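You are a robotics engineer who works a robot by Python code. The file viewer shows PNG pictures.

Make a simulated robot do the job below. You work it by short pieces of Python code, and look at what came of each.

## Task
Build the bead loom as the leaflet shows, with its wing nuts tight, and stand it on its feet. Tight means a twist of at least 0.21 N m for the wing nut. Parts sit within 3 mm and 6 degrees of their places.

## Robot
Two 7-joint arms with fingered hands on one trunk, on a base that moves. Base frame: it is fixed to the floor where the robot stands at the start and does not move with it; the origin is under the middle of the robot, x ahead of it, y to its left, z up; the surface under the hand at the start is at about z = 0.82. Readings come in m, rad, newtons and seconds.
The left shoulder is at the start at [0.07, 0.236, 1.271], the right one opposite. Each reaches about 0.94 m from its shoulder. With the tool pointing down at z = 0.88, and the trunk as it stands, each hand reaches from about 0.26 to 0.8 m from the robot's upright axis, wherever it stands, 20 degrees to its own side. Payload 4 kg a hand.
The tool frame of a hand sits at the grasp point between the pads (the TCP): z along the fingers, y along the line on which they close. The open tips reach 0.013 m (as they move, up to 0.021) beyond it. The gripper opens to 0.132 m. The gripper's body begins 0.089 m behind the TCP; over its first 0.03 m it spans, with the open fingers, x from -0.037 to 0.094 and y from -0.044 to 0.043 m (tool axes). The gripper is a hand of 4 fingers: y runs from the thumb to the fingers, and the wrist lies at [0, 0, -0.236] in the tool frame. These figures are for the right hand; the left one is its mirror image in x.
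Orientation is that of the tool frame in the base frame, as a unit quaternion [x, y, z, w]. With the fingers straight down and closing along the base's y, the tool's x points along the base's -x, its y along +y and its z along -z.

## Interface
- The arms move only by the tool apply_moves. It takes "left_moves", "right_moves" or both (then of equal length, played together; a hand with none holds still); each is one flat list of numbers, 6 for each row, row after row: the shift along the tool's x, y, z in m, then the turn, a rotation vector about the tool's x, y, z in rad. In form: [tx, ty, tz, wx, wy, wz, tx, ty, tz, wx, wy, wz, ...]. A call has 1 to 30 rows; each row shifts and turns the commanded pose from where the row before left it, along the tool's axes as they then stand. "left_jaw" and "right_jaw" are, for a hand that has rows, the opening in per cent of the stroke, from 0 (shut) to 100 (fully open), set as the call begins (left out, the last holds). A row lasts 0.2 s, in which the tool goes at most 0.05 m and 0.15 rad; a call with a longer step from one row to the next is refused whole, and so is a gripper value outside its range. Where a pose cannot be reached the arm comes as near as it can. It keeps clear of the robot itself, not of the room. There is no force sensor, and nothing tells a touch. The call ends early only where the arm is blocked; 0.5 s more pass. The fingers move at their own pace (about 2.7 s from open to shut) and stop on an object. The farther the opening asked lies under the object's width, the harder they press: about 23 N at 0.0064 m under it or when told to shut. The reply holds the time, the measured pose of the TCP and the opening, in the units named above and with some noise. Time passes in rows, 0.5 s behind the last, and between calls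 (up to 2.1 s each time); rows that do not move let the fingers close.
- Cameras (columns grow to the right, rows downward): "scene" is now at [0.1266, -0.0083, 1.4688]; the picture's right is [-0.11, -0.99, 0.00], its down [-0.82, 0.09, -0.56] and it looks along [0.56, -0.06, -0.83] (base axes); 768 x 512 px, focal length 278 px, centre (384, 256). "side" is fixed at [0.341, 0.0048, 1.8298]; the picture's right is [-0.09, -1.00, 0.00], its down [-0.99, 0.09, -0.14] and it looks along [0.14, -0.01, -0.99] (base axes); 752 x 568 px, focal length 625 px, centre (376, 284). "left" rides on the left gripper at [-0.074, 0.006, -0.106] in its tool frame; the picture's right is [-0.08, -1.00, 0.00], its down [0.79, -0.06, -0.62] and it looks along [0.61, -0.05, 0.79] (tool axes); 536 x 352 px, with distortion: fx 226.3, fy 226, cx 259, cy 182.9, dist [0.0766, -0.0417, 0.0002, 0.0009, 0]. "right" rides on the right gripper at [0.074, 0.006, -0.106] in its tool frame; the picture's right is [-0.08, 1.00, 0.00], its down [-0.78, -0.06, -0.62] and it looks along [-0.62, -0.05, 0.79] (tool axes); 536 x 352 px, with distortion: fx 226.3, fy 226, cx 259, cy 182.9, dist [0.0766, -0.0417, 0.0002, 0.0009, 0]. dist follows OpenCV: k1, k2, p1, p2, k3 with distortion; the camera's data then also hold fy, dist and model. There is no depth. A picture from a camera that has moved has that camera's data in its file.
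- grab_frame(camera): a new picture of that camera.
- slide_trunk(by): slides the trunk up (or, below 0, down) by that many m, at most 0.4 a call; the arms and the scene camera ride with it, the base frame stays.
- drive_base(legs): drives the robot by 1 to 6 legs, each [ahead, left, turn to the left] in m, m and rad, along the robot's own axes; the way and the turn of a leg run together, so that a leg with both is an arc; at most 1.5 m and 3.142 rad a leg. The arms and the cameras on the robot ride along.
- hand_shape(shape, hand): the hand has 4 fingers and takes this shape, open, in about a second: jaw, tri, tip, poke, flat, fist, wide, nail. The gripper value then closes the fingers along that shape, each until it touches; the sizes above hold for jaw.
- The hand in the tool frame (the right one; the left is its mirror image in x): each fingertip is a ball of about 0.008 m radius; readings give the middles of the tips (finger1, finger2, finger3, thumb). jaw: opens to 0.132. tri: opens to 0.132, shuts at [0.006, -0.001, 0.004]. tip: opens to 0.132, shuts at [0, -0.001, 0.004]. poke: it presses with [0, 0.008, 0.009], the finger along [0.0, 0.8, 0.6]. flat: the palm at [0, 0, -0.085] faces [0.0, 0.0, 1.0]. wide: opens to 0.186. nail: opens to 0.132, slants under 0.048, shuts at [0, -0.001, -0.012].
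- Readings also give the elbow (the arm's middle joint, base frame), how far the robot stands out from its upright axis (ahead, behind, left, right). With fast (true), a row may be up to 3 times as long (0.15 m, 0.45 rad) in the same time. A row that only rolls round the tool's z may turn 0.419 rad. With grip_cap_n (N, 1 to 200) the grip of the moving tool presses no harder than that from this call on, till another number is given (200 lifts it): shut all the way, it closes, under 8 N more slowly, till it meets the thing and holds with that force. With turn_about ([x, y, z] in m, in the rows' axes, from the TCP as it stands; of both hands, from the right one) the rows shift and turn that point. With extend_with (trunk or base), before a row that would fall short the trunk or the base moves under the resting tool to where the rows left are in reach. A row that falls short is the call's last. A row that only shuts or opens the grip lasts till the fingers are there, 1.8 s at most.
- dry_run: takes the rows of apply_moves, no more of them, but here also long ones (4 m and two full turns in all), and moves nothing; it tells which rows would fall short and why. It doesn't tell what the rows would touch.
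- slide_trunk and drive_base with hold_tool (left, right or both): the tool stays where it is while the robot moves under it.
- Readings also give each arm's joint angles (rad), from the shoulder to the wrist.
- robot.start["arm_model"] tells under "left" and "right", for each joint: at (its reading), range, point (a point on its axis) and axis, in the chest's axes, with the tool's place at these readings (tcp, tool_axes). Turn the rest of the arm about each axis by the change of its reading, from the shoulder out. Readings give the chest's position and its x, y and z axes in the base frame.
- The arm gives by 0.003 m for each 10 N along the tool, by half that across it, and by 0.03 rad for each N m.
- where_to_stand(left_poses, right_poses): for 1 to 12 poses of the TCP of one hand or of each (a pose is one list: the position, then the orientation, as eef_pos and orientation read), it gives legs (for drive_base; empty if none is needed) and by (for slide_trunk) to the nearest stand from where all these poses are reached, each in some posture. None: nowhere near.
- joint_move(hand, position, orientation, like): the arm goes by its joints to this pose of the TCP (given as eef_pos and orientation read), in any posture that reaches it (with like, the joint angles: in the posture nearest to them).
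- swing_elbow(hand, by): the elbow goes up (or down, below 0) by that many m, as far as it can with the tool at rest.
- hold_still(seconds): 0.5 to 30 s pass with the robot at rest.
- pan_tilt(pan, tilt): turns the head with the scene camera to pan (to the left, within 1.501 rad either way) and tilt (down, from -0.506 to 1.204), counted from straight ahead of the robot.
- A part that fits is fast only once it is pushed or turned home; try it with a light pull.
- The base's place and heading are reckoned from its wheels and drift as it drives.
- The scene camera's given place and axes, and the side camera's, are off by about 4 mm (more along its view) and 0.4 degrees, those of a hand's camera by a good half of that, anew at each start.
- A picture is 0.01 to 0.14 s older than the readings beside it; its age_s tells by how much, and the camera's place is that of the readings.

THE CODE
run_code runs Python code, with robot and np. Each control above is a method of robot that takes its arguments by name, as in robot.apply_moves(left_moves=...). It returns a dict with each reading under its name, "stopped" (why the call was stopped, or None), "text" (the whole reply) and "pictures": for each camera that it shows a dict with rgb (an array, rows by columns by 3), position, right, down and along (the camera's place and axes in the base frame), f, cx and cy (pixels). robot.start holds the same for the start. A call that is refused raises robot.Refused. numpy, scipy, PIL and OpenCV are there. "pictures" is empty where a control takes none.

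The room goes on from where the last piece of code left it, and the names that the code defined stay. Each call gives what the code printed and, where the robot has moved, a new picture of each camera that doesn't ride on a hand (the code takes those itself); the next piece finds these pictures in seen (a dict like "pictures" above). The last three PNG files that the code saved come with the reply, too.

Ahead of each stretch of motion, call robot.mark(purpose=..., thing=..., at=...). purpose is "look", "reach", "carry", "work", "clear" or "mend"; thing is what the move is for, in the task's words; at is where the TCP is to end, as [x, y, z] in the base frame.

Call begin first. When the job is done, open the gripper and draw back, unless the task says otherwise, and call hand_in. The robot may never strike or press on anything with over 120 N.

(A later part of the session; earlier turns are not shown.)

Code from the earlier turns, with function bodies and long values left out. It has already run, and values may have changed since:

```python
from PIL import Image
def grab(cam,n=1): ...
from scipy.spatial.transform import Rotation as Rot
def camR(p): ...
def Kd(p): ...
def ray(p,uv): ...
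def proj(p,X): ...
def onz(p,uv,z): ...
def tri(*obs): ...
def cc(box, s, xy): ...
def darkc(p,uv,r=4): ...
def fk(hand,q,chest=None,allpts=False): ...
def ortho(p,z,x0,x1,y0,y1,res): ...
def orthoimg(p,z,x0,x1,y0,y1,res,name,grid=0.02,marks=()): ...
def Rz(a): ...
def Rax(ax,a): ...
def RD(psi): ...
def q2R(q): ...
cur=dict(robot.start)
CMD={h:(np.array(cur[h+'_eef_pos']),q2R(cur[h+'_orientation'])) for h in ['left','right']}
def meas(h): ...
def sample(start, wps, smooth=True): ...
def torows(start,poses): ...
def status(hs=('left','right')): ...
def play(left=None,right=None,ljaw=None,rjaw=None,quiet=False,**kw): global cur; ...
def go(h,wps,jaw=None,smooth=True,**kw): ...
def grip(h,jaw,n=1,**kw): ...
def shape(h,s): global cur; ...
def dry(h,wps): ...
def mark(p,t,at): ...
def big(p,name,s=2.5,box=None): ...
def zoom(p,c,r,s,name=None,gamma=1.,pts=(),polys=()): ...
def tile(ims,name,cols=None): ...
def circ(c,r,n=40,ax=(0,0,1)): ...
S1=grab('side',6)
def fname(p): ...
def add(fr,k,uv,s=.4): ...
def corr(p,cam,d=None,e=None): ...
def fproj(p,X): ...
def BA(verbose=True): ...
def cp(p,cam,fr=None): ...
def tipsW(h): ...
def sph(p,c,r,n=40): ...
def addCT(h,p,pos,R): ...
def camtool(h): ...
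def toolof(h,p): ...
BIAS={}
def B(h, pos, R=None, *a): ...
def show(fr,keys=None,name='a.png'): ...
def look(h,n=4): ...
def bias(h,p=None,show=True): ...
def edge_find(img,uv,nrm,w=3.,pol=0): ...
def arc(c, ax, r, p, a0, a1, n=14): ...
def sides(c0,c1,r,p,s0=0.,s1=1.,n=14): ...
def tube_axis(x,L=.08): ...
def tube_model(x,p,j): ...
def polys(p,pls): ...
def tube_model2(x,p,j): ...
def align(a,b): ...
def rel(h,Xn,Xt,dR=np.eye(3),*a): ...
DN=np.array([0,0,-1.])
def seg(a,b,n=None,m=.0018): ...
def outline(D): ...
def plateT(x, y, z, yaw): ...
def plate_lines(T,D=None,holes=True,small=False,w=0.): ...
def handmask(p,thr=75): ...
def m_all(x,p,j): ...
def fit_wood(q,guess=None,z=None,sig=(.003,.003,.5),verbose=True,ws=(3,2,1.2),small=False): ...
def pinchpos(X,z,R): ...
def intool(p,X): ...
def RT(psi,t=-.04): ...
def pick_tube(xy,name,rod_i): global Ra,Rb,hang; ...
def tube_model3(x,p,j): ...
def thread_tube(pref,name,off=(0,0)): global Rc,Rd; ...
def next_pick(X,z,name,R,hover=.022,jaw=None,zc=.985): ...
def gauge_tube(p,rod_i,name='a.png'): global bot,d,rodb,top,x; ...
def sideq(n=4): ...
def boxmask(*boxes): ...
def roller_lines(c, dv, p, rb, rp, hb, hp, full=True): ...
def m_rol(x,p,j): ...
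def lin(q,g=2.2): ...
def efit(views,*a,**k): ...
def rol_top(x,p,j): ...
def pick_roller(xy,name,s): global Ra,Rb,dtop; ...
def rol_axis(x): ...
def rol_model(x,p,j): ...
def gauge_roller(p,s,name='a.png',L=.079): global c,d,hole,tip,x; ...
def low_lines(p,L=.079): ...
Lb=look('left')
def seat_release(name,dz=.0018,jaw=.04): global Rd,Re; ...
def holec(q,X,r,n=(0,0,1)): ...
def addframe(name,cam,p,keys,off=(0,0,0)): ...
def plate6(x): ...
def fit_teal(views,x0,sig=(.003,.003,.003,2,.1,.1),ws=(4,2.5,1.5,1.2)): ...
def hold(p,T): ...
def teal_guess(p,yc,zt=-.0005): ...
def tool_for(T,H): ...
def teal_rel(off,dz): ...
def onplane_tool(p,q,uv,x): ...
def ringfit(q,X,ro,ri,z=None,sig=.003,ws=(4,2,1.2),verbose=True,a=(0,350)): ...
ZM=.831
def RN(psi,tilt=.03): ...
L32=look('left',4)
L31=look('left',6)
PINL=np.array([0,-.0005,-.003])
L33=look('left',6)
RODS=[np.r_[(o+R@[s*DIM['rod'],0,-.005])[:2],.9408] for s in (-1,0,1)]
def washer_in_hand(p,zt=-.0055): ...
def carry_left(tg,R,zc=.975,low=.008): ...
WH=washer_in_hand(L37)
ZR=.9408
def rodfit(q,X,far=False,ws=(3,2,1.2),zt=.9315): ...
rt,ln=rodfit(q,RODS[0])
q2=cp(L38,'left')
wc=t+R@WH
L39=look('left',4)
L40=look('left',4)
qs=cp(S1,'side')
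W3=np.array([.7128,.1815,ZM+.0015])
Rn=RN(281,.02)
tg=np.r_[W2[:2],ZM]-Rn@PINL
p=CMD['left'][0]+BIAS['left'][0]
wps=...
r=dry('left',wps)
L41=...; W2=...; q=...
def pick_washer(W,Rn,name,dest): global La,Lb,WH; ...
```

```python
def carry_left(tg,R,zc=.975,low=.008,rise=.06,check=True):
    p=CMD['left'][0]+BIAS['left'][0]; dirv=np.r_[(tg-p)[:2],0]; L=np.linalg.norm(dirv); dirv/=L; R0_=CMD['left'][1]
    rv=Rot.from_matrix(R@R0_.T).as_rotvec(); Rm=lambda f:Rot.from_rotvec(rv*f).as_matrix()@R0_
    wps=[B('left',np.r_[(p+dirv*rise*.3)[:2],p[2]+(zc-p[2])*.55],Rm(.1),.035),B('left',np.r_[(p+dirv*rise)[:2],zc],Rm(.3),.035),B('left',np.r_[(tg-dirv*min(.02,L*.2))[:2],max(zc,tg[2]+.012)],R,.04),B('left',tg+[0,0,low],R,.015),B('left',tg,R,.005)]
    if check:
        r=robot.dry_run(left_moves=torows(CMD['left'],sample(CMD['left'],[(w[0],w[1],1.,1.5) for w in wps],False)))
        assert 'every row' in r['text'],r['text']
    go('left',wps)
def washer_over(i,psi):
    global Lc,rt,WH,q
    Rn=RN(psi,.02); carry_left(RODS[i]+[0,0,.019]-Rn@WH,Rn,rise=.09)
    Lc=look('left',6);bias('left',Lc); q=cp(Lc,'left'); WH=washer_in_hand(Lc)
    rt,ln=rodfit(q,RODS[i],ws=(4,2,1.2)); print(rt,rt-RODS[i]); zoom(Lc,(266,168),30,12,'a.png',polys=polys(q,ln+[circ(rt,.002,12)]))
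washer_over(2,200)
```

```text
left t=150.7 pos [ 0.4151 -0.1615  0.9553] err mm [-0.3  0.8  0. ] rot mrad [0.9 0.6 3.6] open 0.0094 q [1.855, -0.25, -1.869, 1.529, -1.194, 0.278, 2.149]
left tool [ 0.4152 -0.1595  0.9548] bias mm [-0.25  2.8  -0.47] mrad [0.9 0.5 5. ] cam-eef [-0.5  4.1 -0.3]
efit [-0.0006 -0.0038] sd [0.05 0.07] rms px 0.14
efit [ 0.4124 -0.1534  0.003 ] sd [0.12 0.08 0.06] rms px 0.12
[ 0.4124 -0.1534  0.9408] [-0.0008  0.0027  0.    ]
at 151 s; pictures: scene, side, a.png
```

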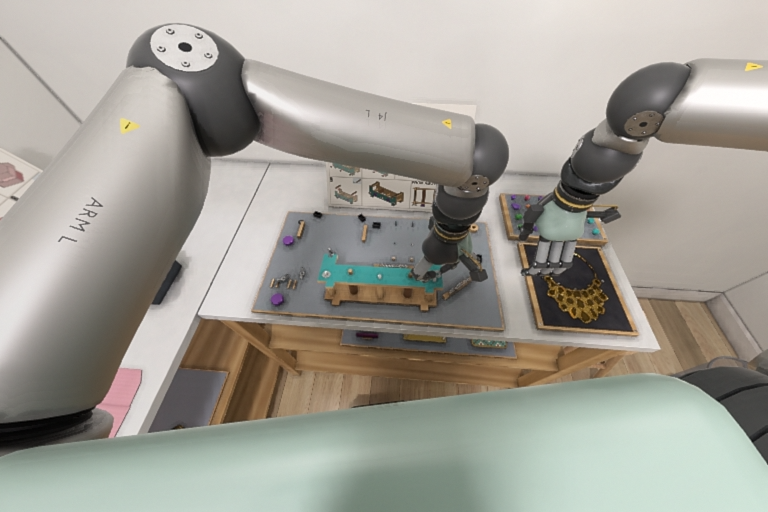

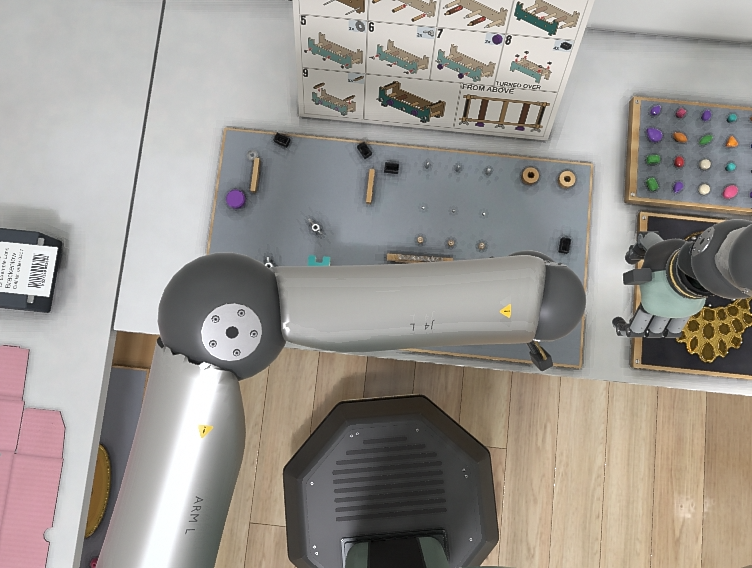

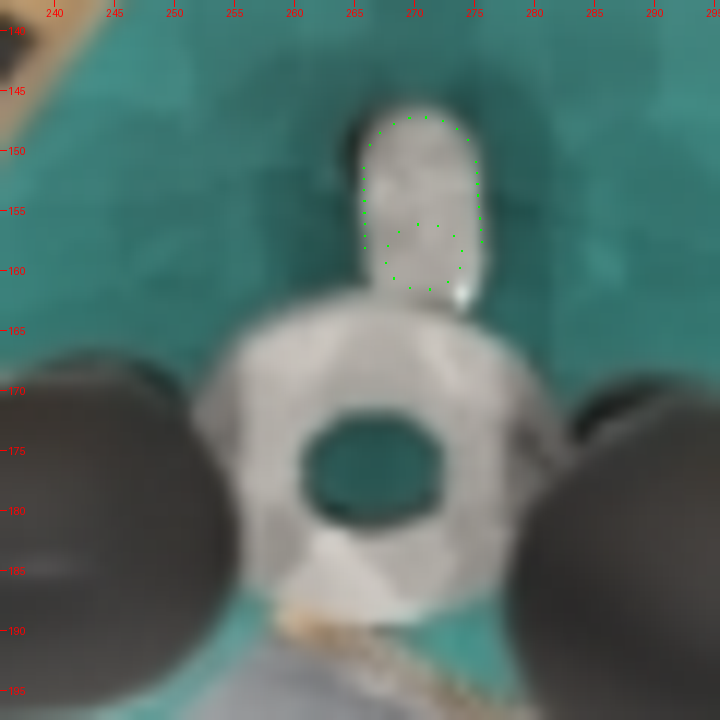

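```python
def washer_near(off=(0,0)):
    global Ld,WH,wc,q2
    t,R=Lc['tool']; wc=t+R@WH; tgt=rt+R@[off[0],off[1],0]*[1,1,0]
    go('left',[rel('left',wc,tgt+[0,0,.009],np.eye(3),.006),rel('left',wc,tgt+[0,0,.004],np.eye(3),.003)],smooth=False)
    Ld=look('left',6);bias('left',Ld); q2=cp(Ld,'left'); WH=washer_in_hand(Ld); t,R=Ld['tool']; wc=t+R@WH; print(wc)
    tile([zoom(Ld,(266,172),22,16),zoom(Ld,(266,172),22,16,polys=polys(q2,[circ(np.r_[wc[:2],ZR],.0025,16),arc(np.r_[wc[:2],.9315],DN,.003,q2,-90,90)]))],'a.png')
washer_near((.0002,0))
```

```text
left t=151.8 pos [ 0.415  -0.1587  0.938 ] err mm [ 0.3  0.8 -1.8] rot mrad [-1.4  2.3  3.6] open 0.0094 q [1.827, -0.25, -1.89, 1.527, -1.18, 0.251, 2.147]
left tool [ 0.4154 -0.1571  0.9382] bias mm [ 0.64  2.41 -1.64] mrad [-0.2  0.7  3. ] cam-eef [ 1.3  2.8 -0.5]
efit [-0.0005 -0.0038] sd [0.05 0.07] rms px 0.12
[ 0.4135 -0.1536  0.9436]
at 152 s; pictures: scene, side, a.png
```

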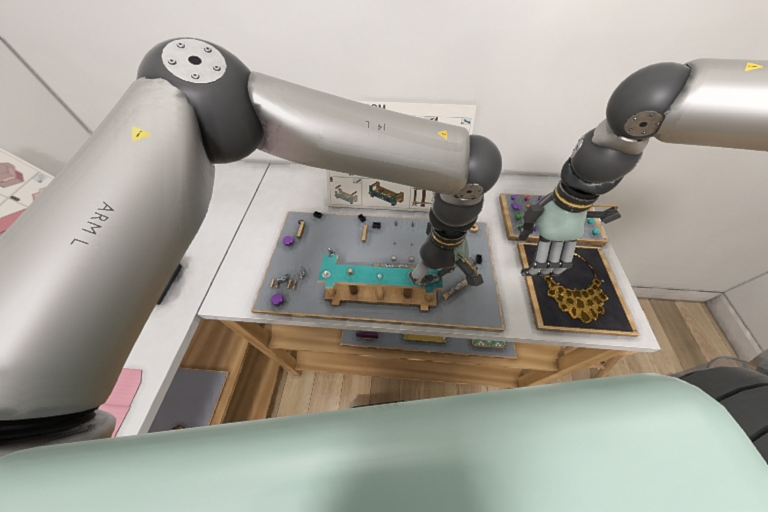

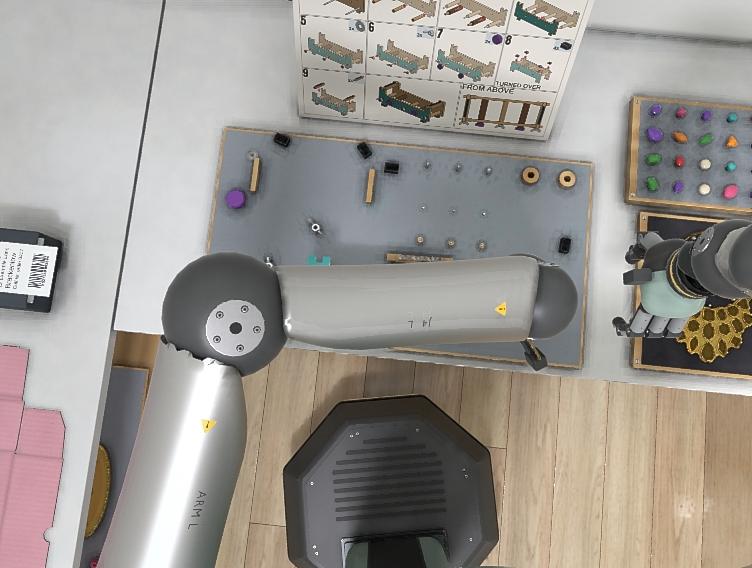

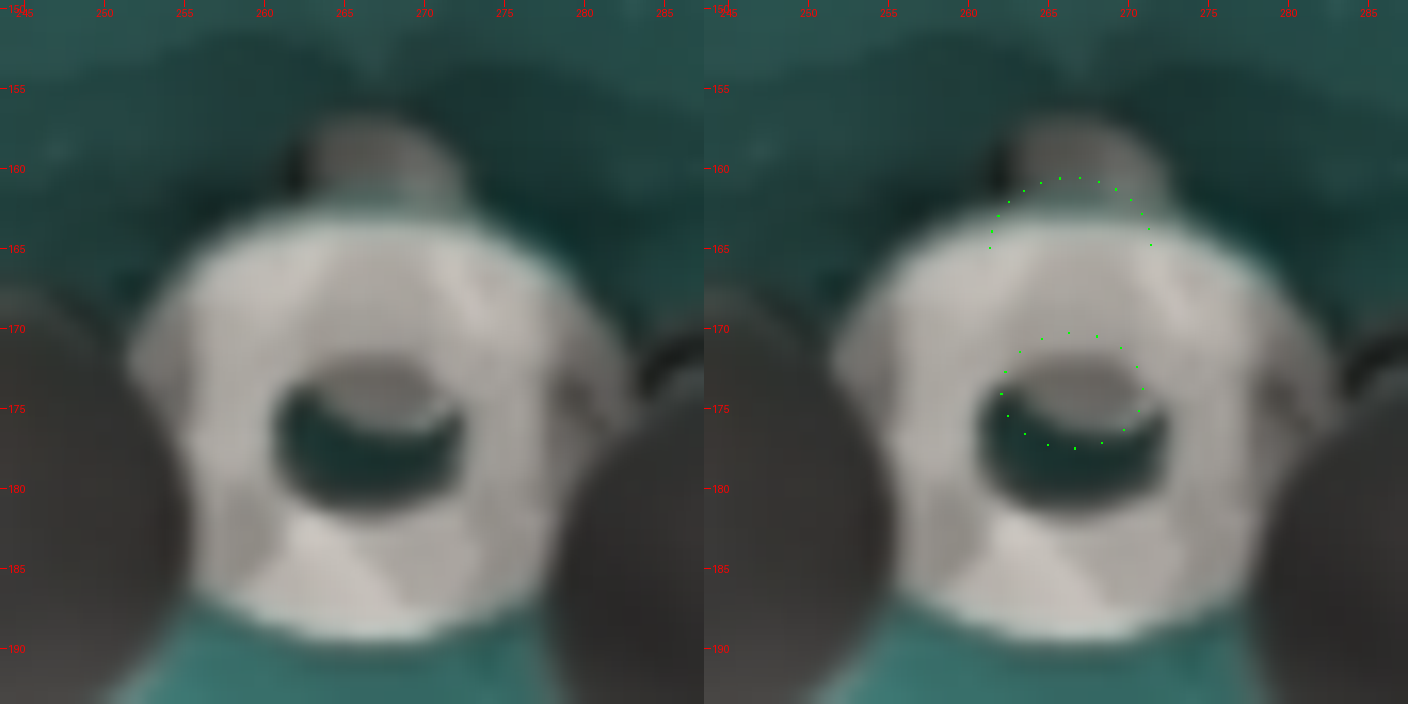

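```python
def washer_down(dx,dy):
    global Le
    p,Rc_=CMD['left']; s=Rc_@[dx,dy,0]*[1,1,0]; dz=wc[2]-.9361
    go('left',[(p+s,None,.002),(p+s-[0,0,dz],None,.002)],smooth=False)
    Le=look('left',4);bias('left',Le); zoom(Le,(266,175),28,12,'a.png')
washer_down(-.001,-.0006)
```

```text
left t=153.3 pos [ 0.4131 -0.1589  0.9319] err mm [-0.5  0.4 -0.4] rot mrad [ 1.3 -1.3  1.3] open 0.0091 q [1.824, -0.257, -1.915, 1.532, -1.155, 0.248, 2.155]
left tool [ 0.4135 -0.1571  0.9315] bias mm [-0.08  2.24 -0.78] mrad [ 1.3 -1.2  2.6] cam-eef [ 0.7  3.  -0.7]
at 153 s; pictures: scene, side, a.png
```

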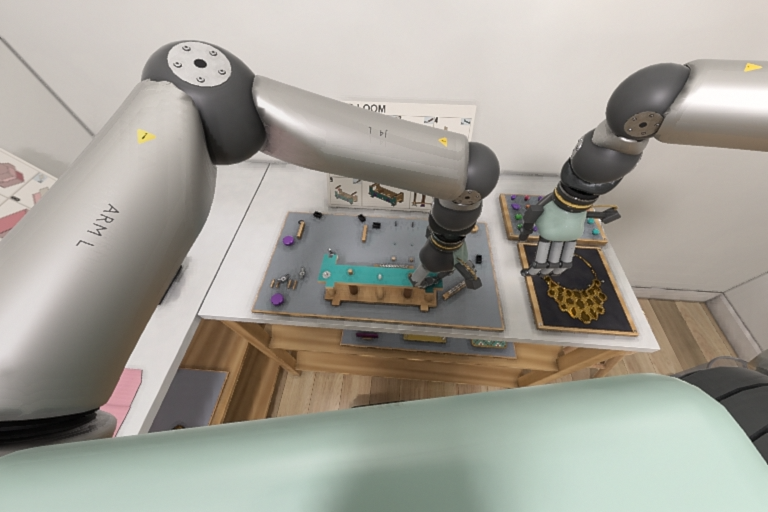

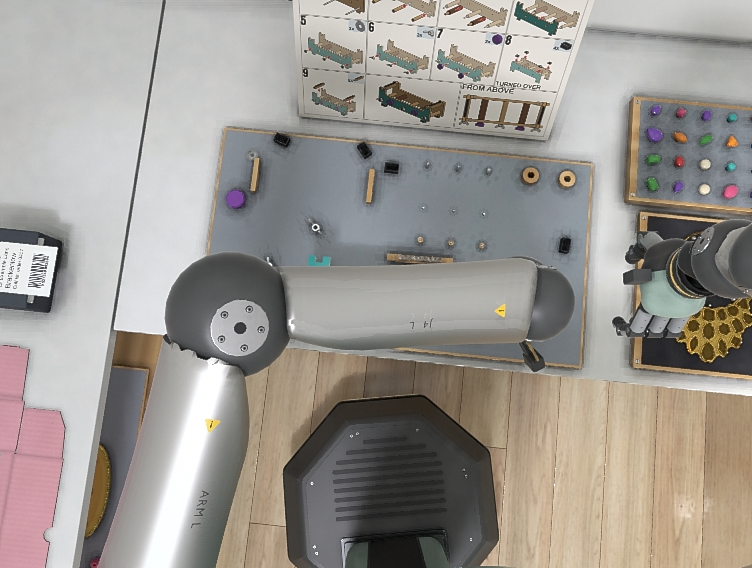

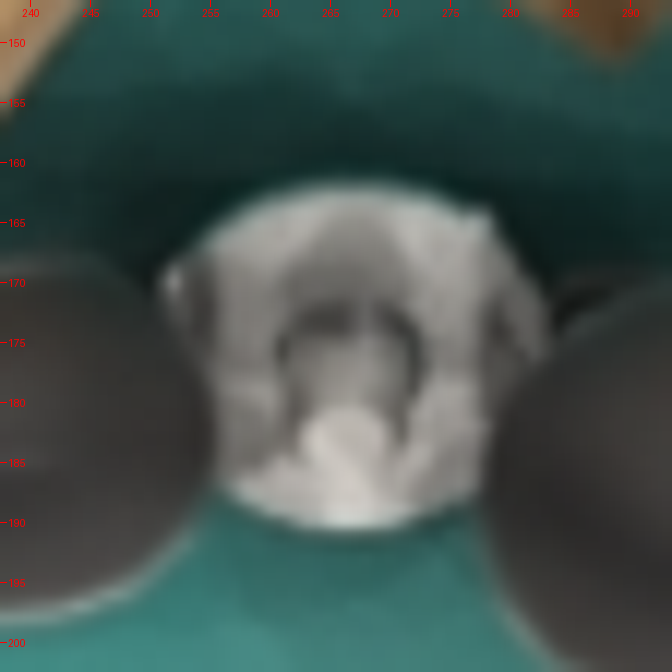

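```python
mark('clear','second washer',CMD['left'][0]+[0,0,.03]); grip('left',.027)
Rn=RN(243,.02); tg=np.r_[W3[:2],ZM]-Rn@PINL
p=CMD['left'][0]+BIAS['left'][0]
wps=[B('left',p+[0,0,.03],None,.015),B('left',[.47,-.10,.98],RN(208),.035),B('left',[.68,.15,.93],RN(243),.045),B('left',tg+[0,0,.05],Rn,.025),B('left',tg+[0,0,.024],Rn,.012)]
r=dry('left',wps+[B('left',tg,Rn)])
mark('reach','third washer',tg)
if 'every row' in r['text']:
    go('left',wps)
    L42=look('left',6);bias('left',L42); q=cp(L42,'left'); W3,rr=ringfit(q,W3,.009,.00355); print(intool(L42,W3),cur['left_fingertips'])
    zoom(L42,(268,176),(268,176),3,'a.png',polys=polys(q,[circ(W3,rr[0])]))
    orthoimg(q,.8325,.63,.80,.06,.28,.0002,'b.png',grid=.01)
```

```text
left t=155.0 pos [ 0.4132 -0.1587  0.9318] err mm [-0.4  0.6 -0.5] rot mrad [0.9 0.6 3.6] open 0.0262 q [1.824, -0.257, -1.913, 1.532, -1.154, 0.248, 2.155]
every row is in reach
left fingertips at the last pose, as now bent (base frame): [[0.795, 0.112, 0.843], [0.733, 0.17, 0.839], [0.815, 0.154, 0.843], [0.692, 0.191, 0.84]]
left t=159.9 pos [0.7137 0.1803 0.8526] err mm [ 0.3  1.3 -0.2] rot mrad [ 0.7 -2.4  2.8] open 0.0261 q [1.543, 0.024, -2.337, 0.513, -1.07, 0.627, 1.775]
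left tool [0.7137 0.1815 0.8525] bias mm [ 0.34  2.48 -0.3 ] mrad [ 0.1 -1.4  2.7] cam-eef [0.5 2.2 0.4]
efit [0.7108 0.1831 0.0089 0.0036] sd [0.06 0.06 0.05 0.06] rms px 0.20
[ 0.0001 -0.0038  0.0199] [[-0.0229, 0.1034, -0.0123], [-0.0001, 0.0216, -0.0101], [0.023, 0.102, -0.0119], [0.0, -0.0226, -0.0122]]
at 160 s; pictures: scene, side, a.png, b.png
```

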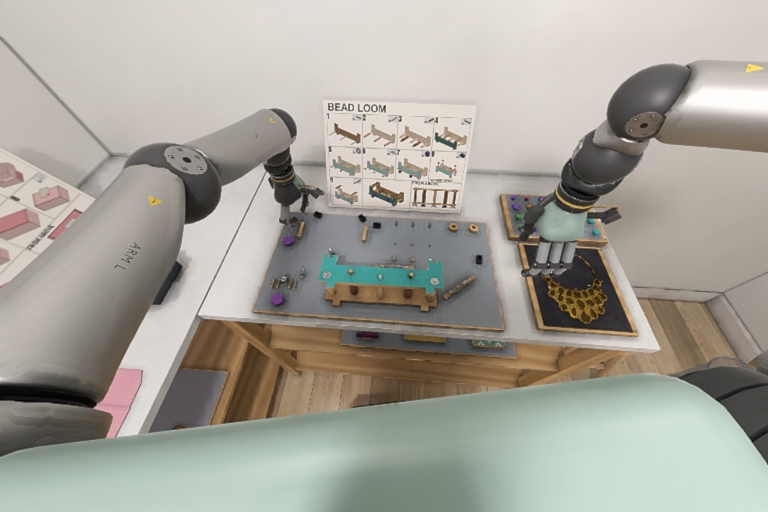

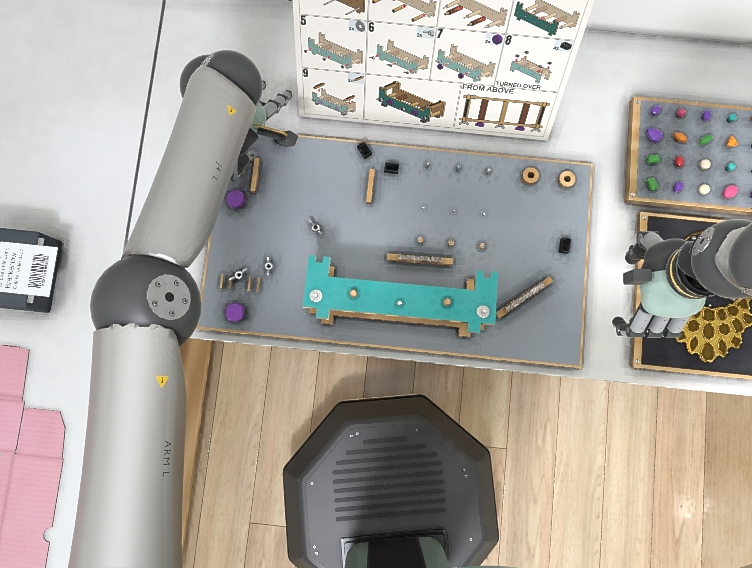

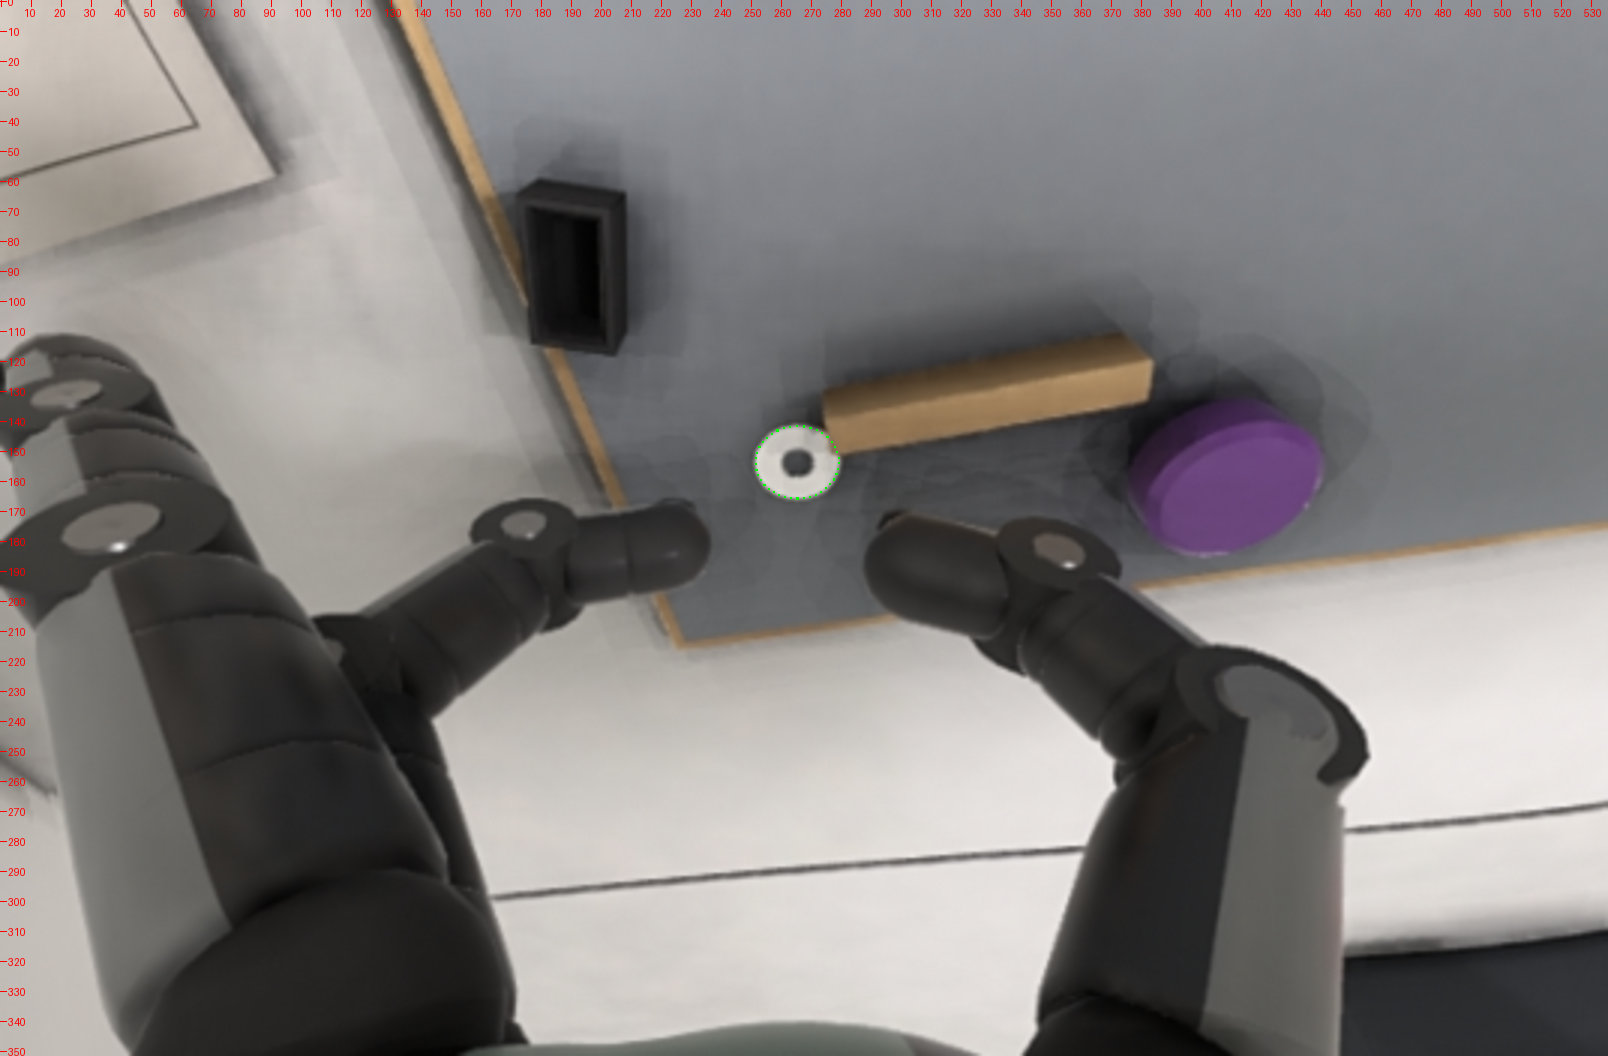

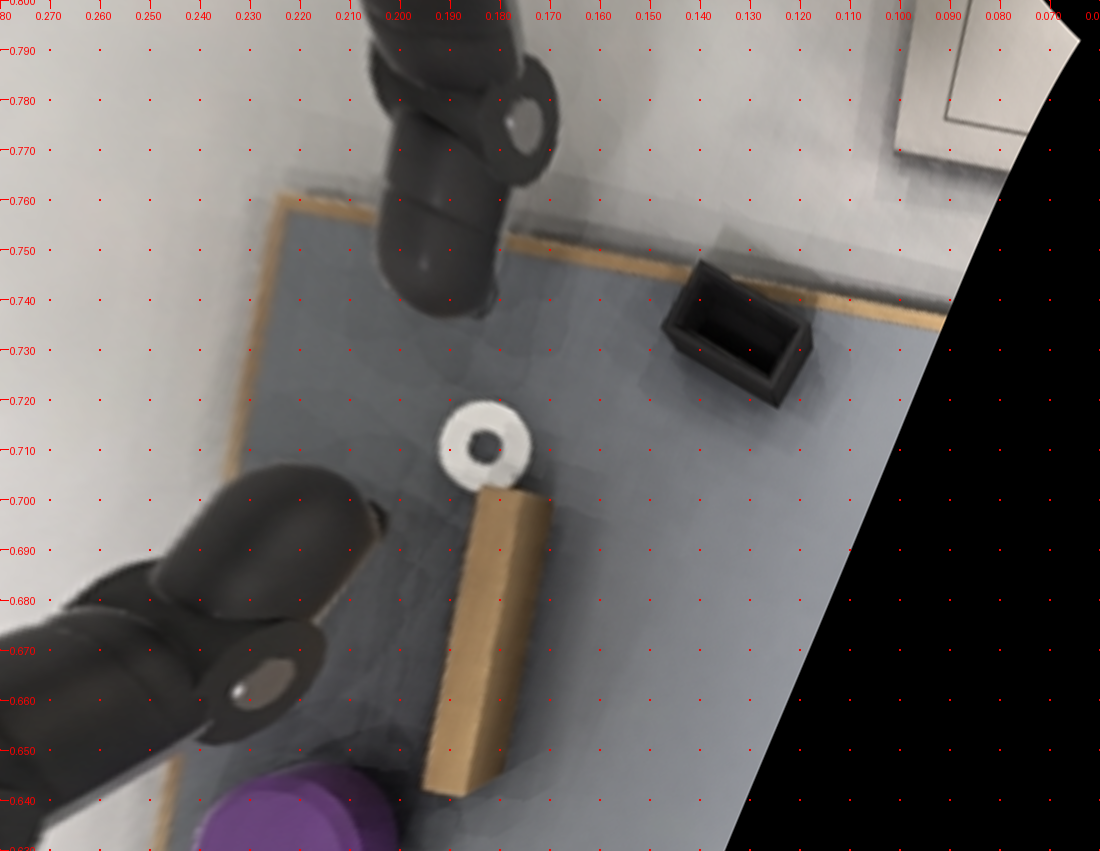

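```python
pick_washer(W3,Rn,'third washer',RODS[1]-[0,0,.01])
```

```text
left t=162.0 pos [0.7112 0.1816 0.8268] err mm [ 0.3  1.3 -0.1] rot mrad [-0.3  1.9  2.8] open 0.0265 q [1.489, 0.007, -2.363, 0.464, -1.033, 0.637, 1.782]
efit [0.712  0.1834 0.009  0.0036] sd [0.05 0.05 0.05 0.06] rms px 0.18
in tool [ 0.001   0.0004 -0.0056] [0.7113 0.1827 0.8269]
left t=162.7 pos [0.7118 0.1792 0.8263] err mm [ 0.9 -1.1 -0.6] rot mrad [-0.3  1.9  2.8] open 0.017 q [1.485, 0.0, -2.374, 0.454, -1.03, 0.648, 1.784]
[[-0.0229, 0.1034, -0.0123], [0.0003, 0.0139, -0.0108], [0.023, 0.102, -0.0119], [0.0002, -0.0187, -0.0129]]
left t=163.8 pos [0.7128 0.1795 0.8515] err mm [ 1.9 -0.8  0.6] rot mrad [-1.  -0.8  2.9] open 0.0076 q [1.543, 0.044, -2.295, 0.543, -1.086, 0.583, 1.765]
[[-0.023, 0.093, -0.0034], [-0.0006, 0.011, -0.0101], [0.0233, 0.0923, -0.0029], [-0.0003, -0.0183, -0.0118]]
left tool [0.712  0.1821 0.851 ] bias mm [1.05 1.75 0.13] mrad [ 0.1 -1.3  1.8] cam-eef [-1.   4.5 -0.7]
efit [ 0.0008 -0.0043] sd [0.06 0.07] rms px 0.15
at 164 s; pictures: scene, side, a.png
```

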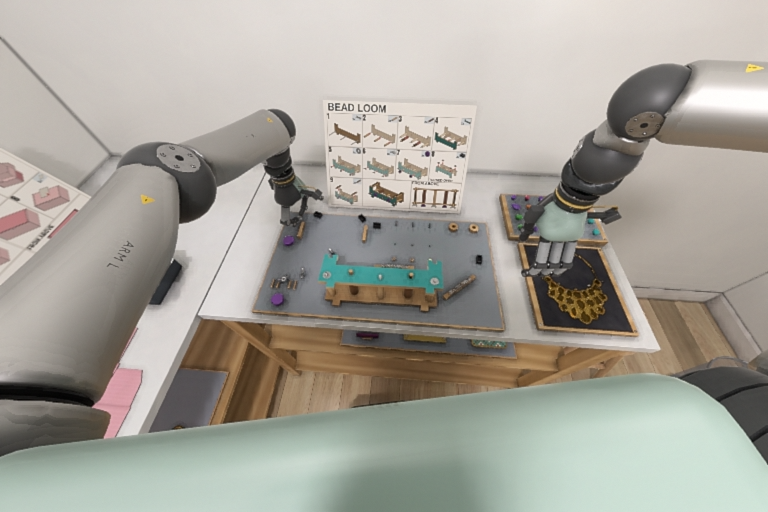

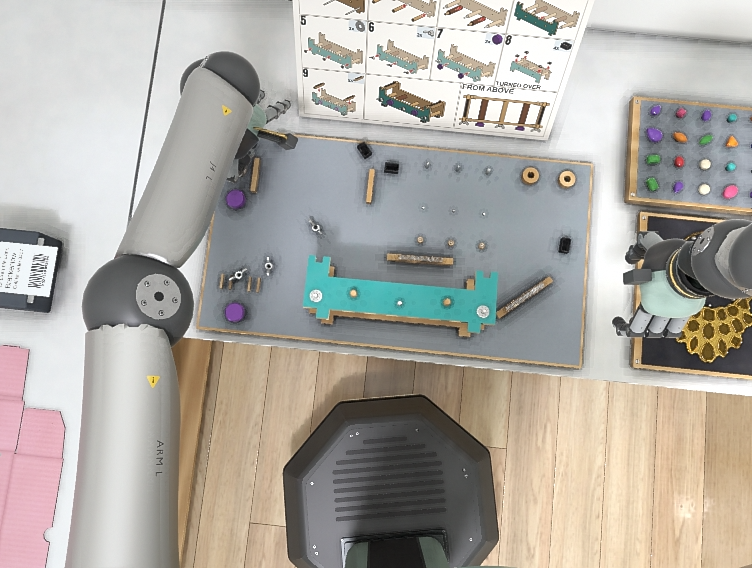

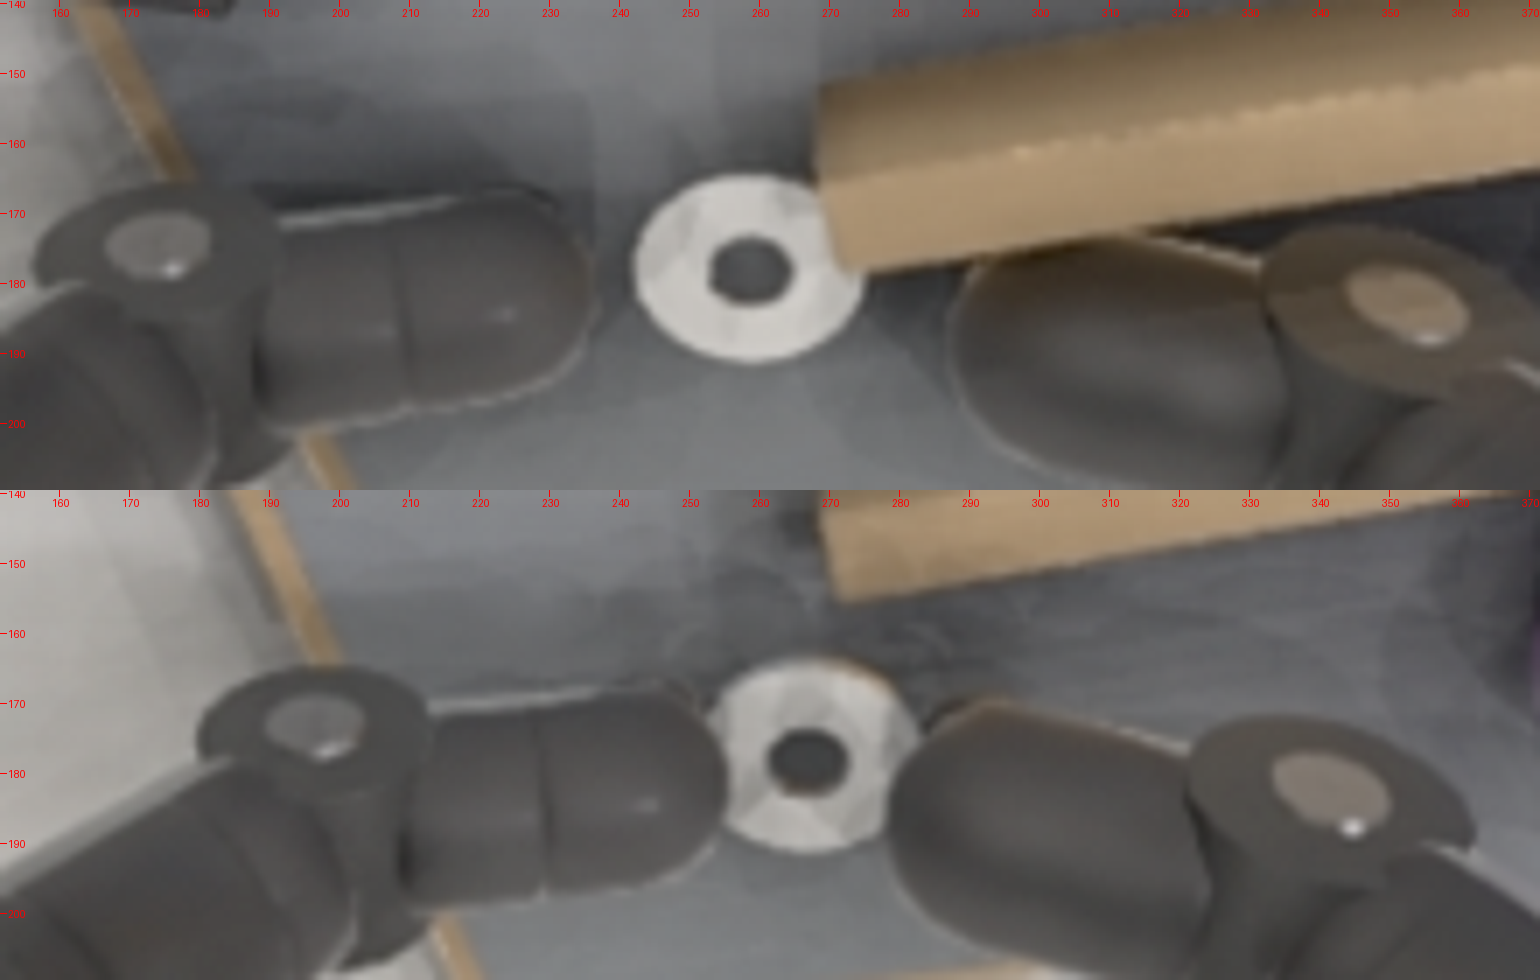

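```python
washer_over(1,222)
im=Image.open('a.png').copy(); im.save('b.png')
washer_near((0,0))
```

```text
left t=168.3 pos [ 0.4341 -0.0409  0.9542] err mm [-1.9  0.5 -0.1] rot mrad [ 2.8 -0.4  4.4] open 0.0071 q [1.861, 0.082, -1.897, 1.833, -1.196, 0.183, 2.478]
left tool [ 0.4357 -0.0396  0.9537] bias mm [-0.24  1.82 -0.52] mrad [ 2.1 -2.   3.3] cam-eef [ 2.2  2.2 -1.2]
efit [ 0.0005 -0.0039] sd [0.05 0.07] rms px 0.16
efit [ 0.4338 -0.0334  0.0031] sd [0.11 0.12 0.06] rms px 0.13
[ 0.4338 -0.0334  0.9408] [-0.0009  0.0025  0.    ]
left t=169.4 pos [ 0.4373 -0.0386  0.9385] err mm [ 1.  -0.1 -1.4] rot mrad [ 0.9 -1.1  4.4] open 0.0066 q [1.836, 0.084, -1.916, 1.827, -1.182, 0.155, 2.47]
left tool [ 0.4366 -0.0371  0.9393] bias mm [ 0.28  1.38 -0.59] mrad [ 1.9 -1.6  4.7] cam-eef [-1.5  2.5  1.3]
efit [ 0.0006 -0.0039] sd [0.06 0.07] rms px 0.25
[ 0.4343 -0.0338  0.9447]
at 169 s; pictures: scene, side, b.png, a.png
```

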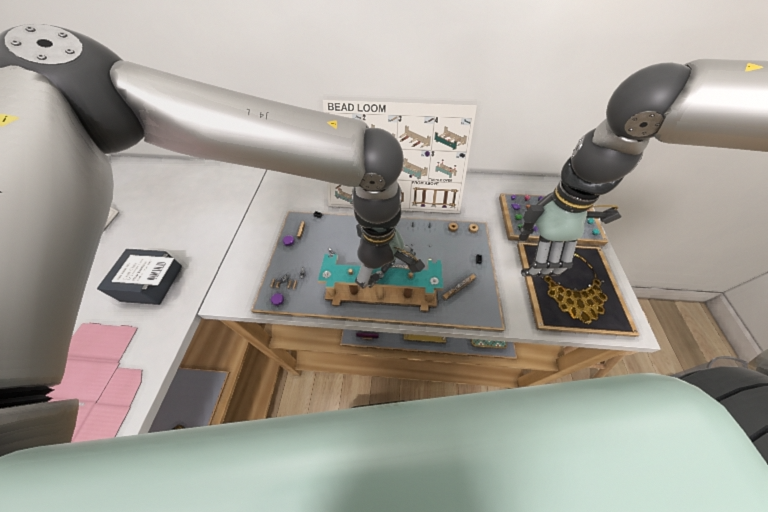

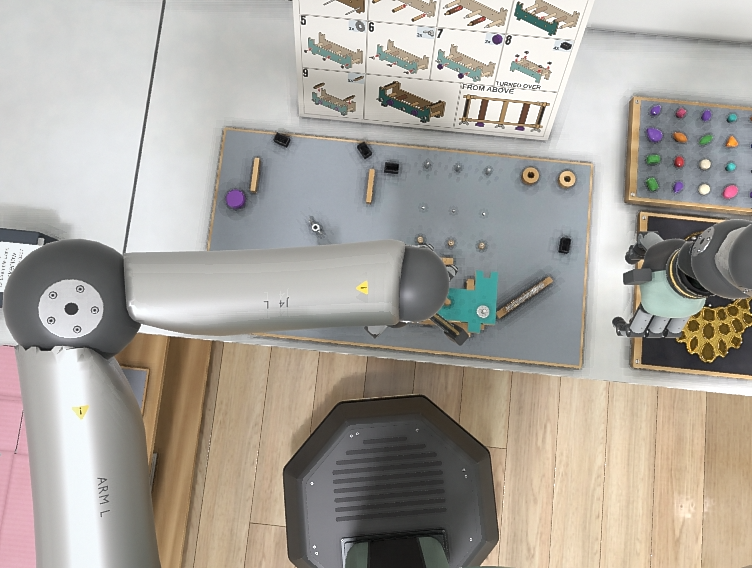

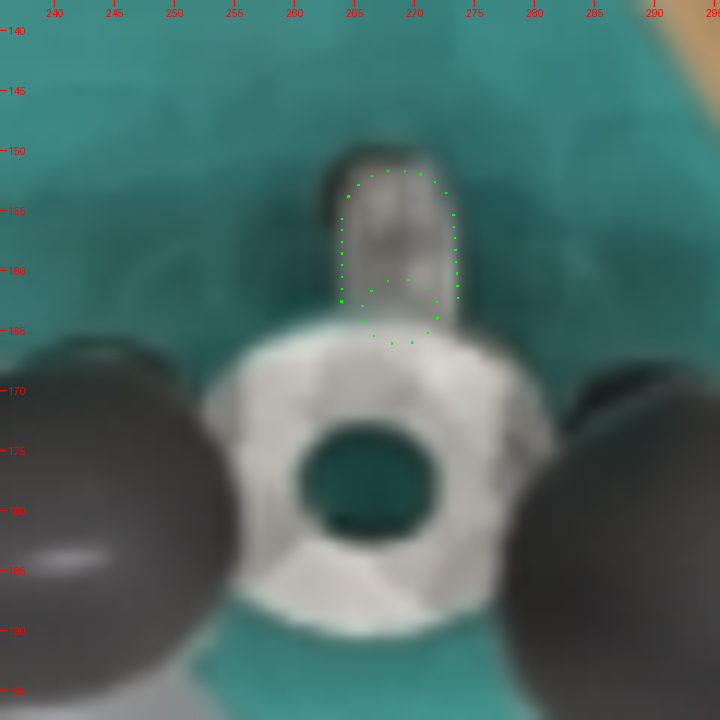

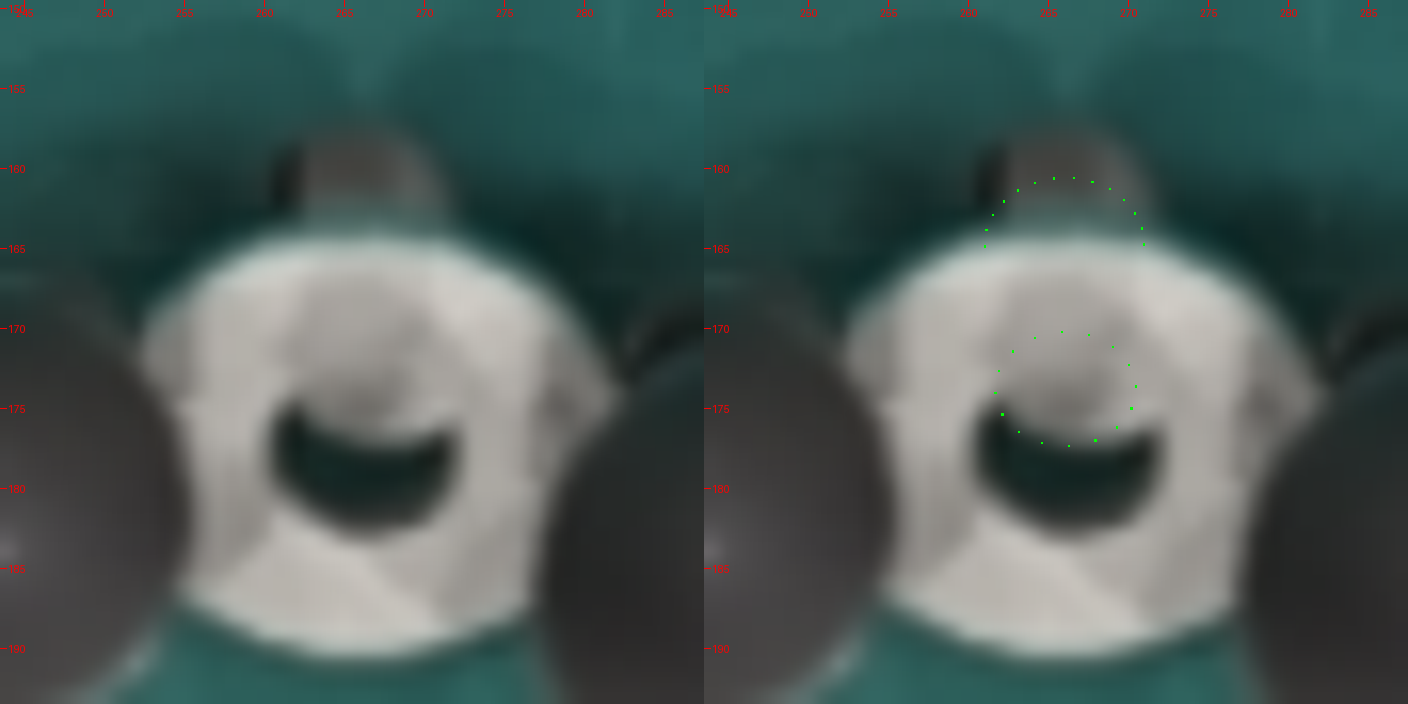

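```python
washer_down(-.0005,-.0004)
```

```text
left t=170.8 pos [ 0.4363 -0.0379  0.9313] err mm [0.6 0.6 0. ] rot mrad [ 2.8 -0.4  4.4] open 0.0069 q [1.829, 0.075, -1.939, 1.824, -1.159, 0.145, 2.471]
left tool [ 0.4362 -0.037   0.9309] bias mm [ 0.52  1.49 -0.34] mrad [ 2.3 -1.5  4.4] cam-eef [-0.2  1.7 -0.9]
at 171 s; pictures: scene, side, a.png
```

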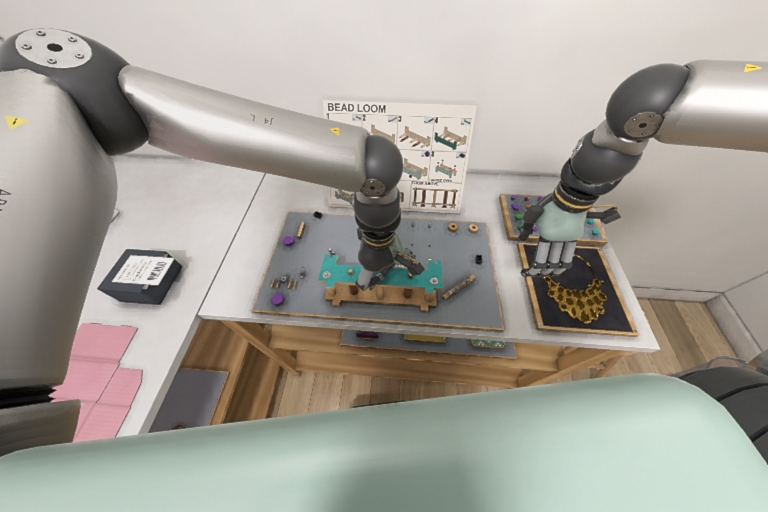

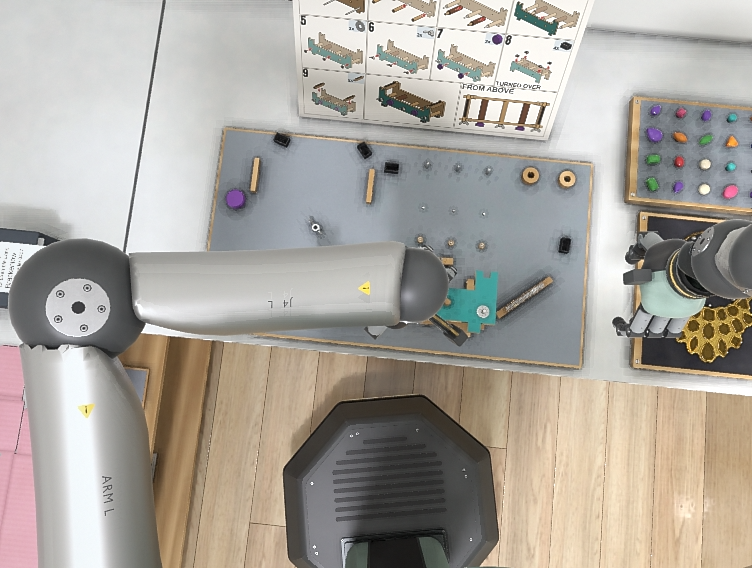

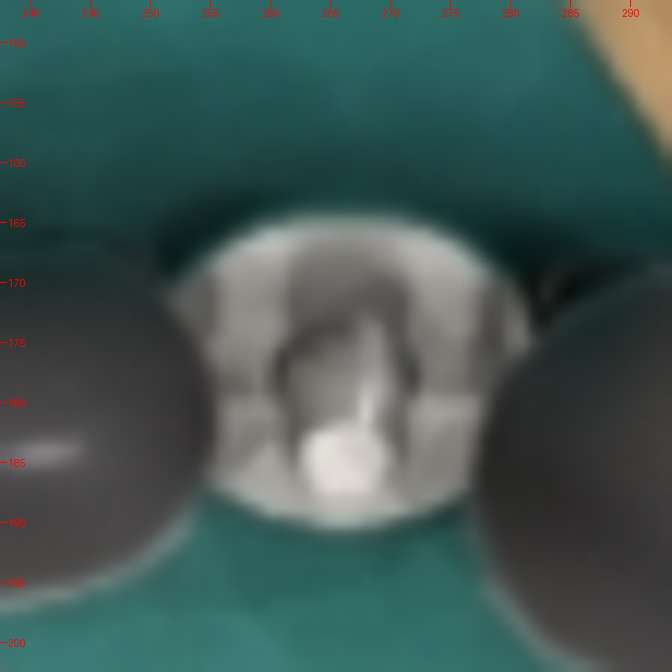

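```python
mark('clear','third washer',CMD['left'][0]+[0,0,.03]); grip('left',.027)
Lf=look('left',4)
tile([zoom(L31,(247,120),(40,25),10,gamma=.8),zoom(L33,(243,135),(45,25),9,gamma=.8),zoom(L41,(478,108),(50,25),8,gamma=.8),zoom(L32,(397,110),(40,38),7,gamma=.8),zoom(L32,(135,147),(40,25),10,gamma=.8),zoom(Lf,(266,175),(40,25),10)],'a.png',2)
qa=cp(L32,'left');qb=cp(L41,'left')
print('hub top A',tri((qa,(395.5,111)),(qb,(475,111.5)),(cp(S1,'side'),(315,226.8))))
```

```text
left t=172.4 pos [ 0.4365 -0.0377  0.9313] err mm [0.8 0.8 0. ] rot mrad [ 2.8 -0.4  4.4] open 0.0269 q [1.829, 0.075, -1.939, 1.824, -1.159, 0.143, 2.471]
hub top A (array([0.5798, 0.0847, 0.842 ]), [array([0.3, 0.7]), array([-0.6,  0.1]), array([0.3, 0.2])])
at 172 s; pictures: scene, side, a.png
```

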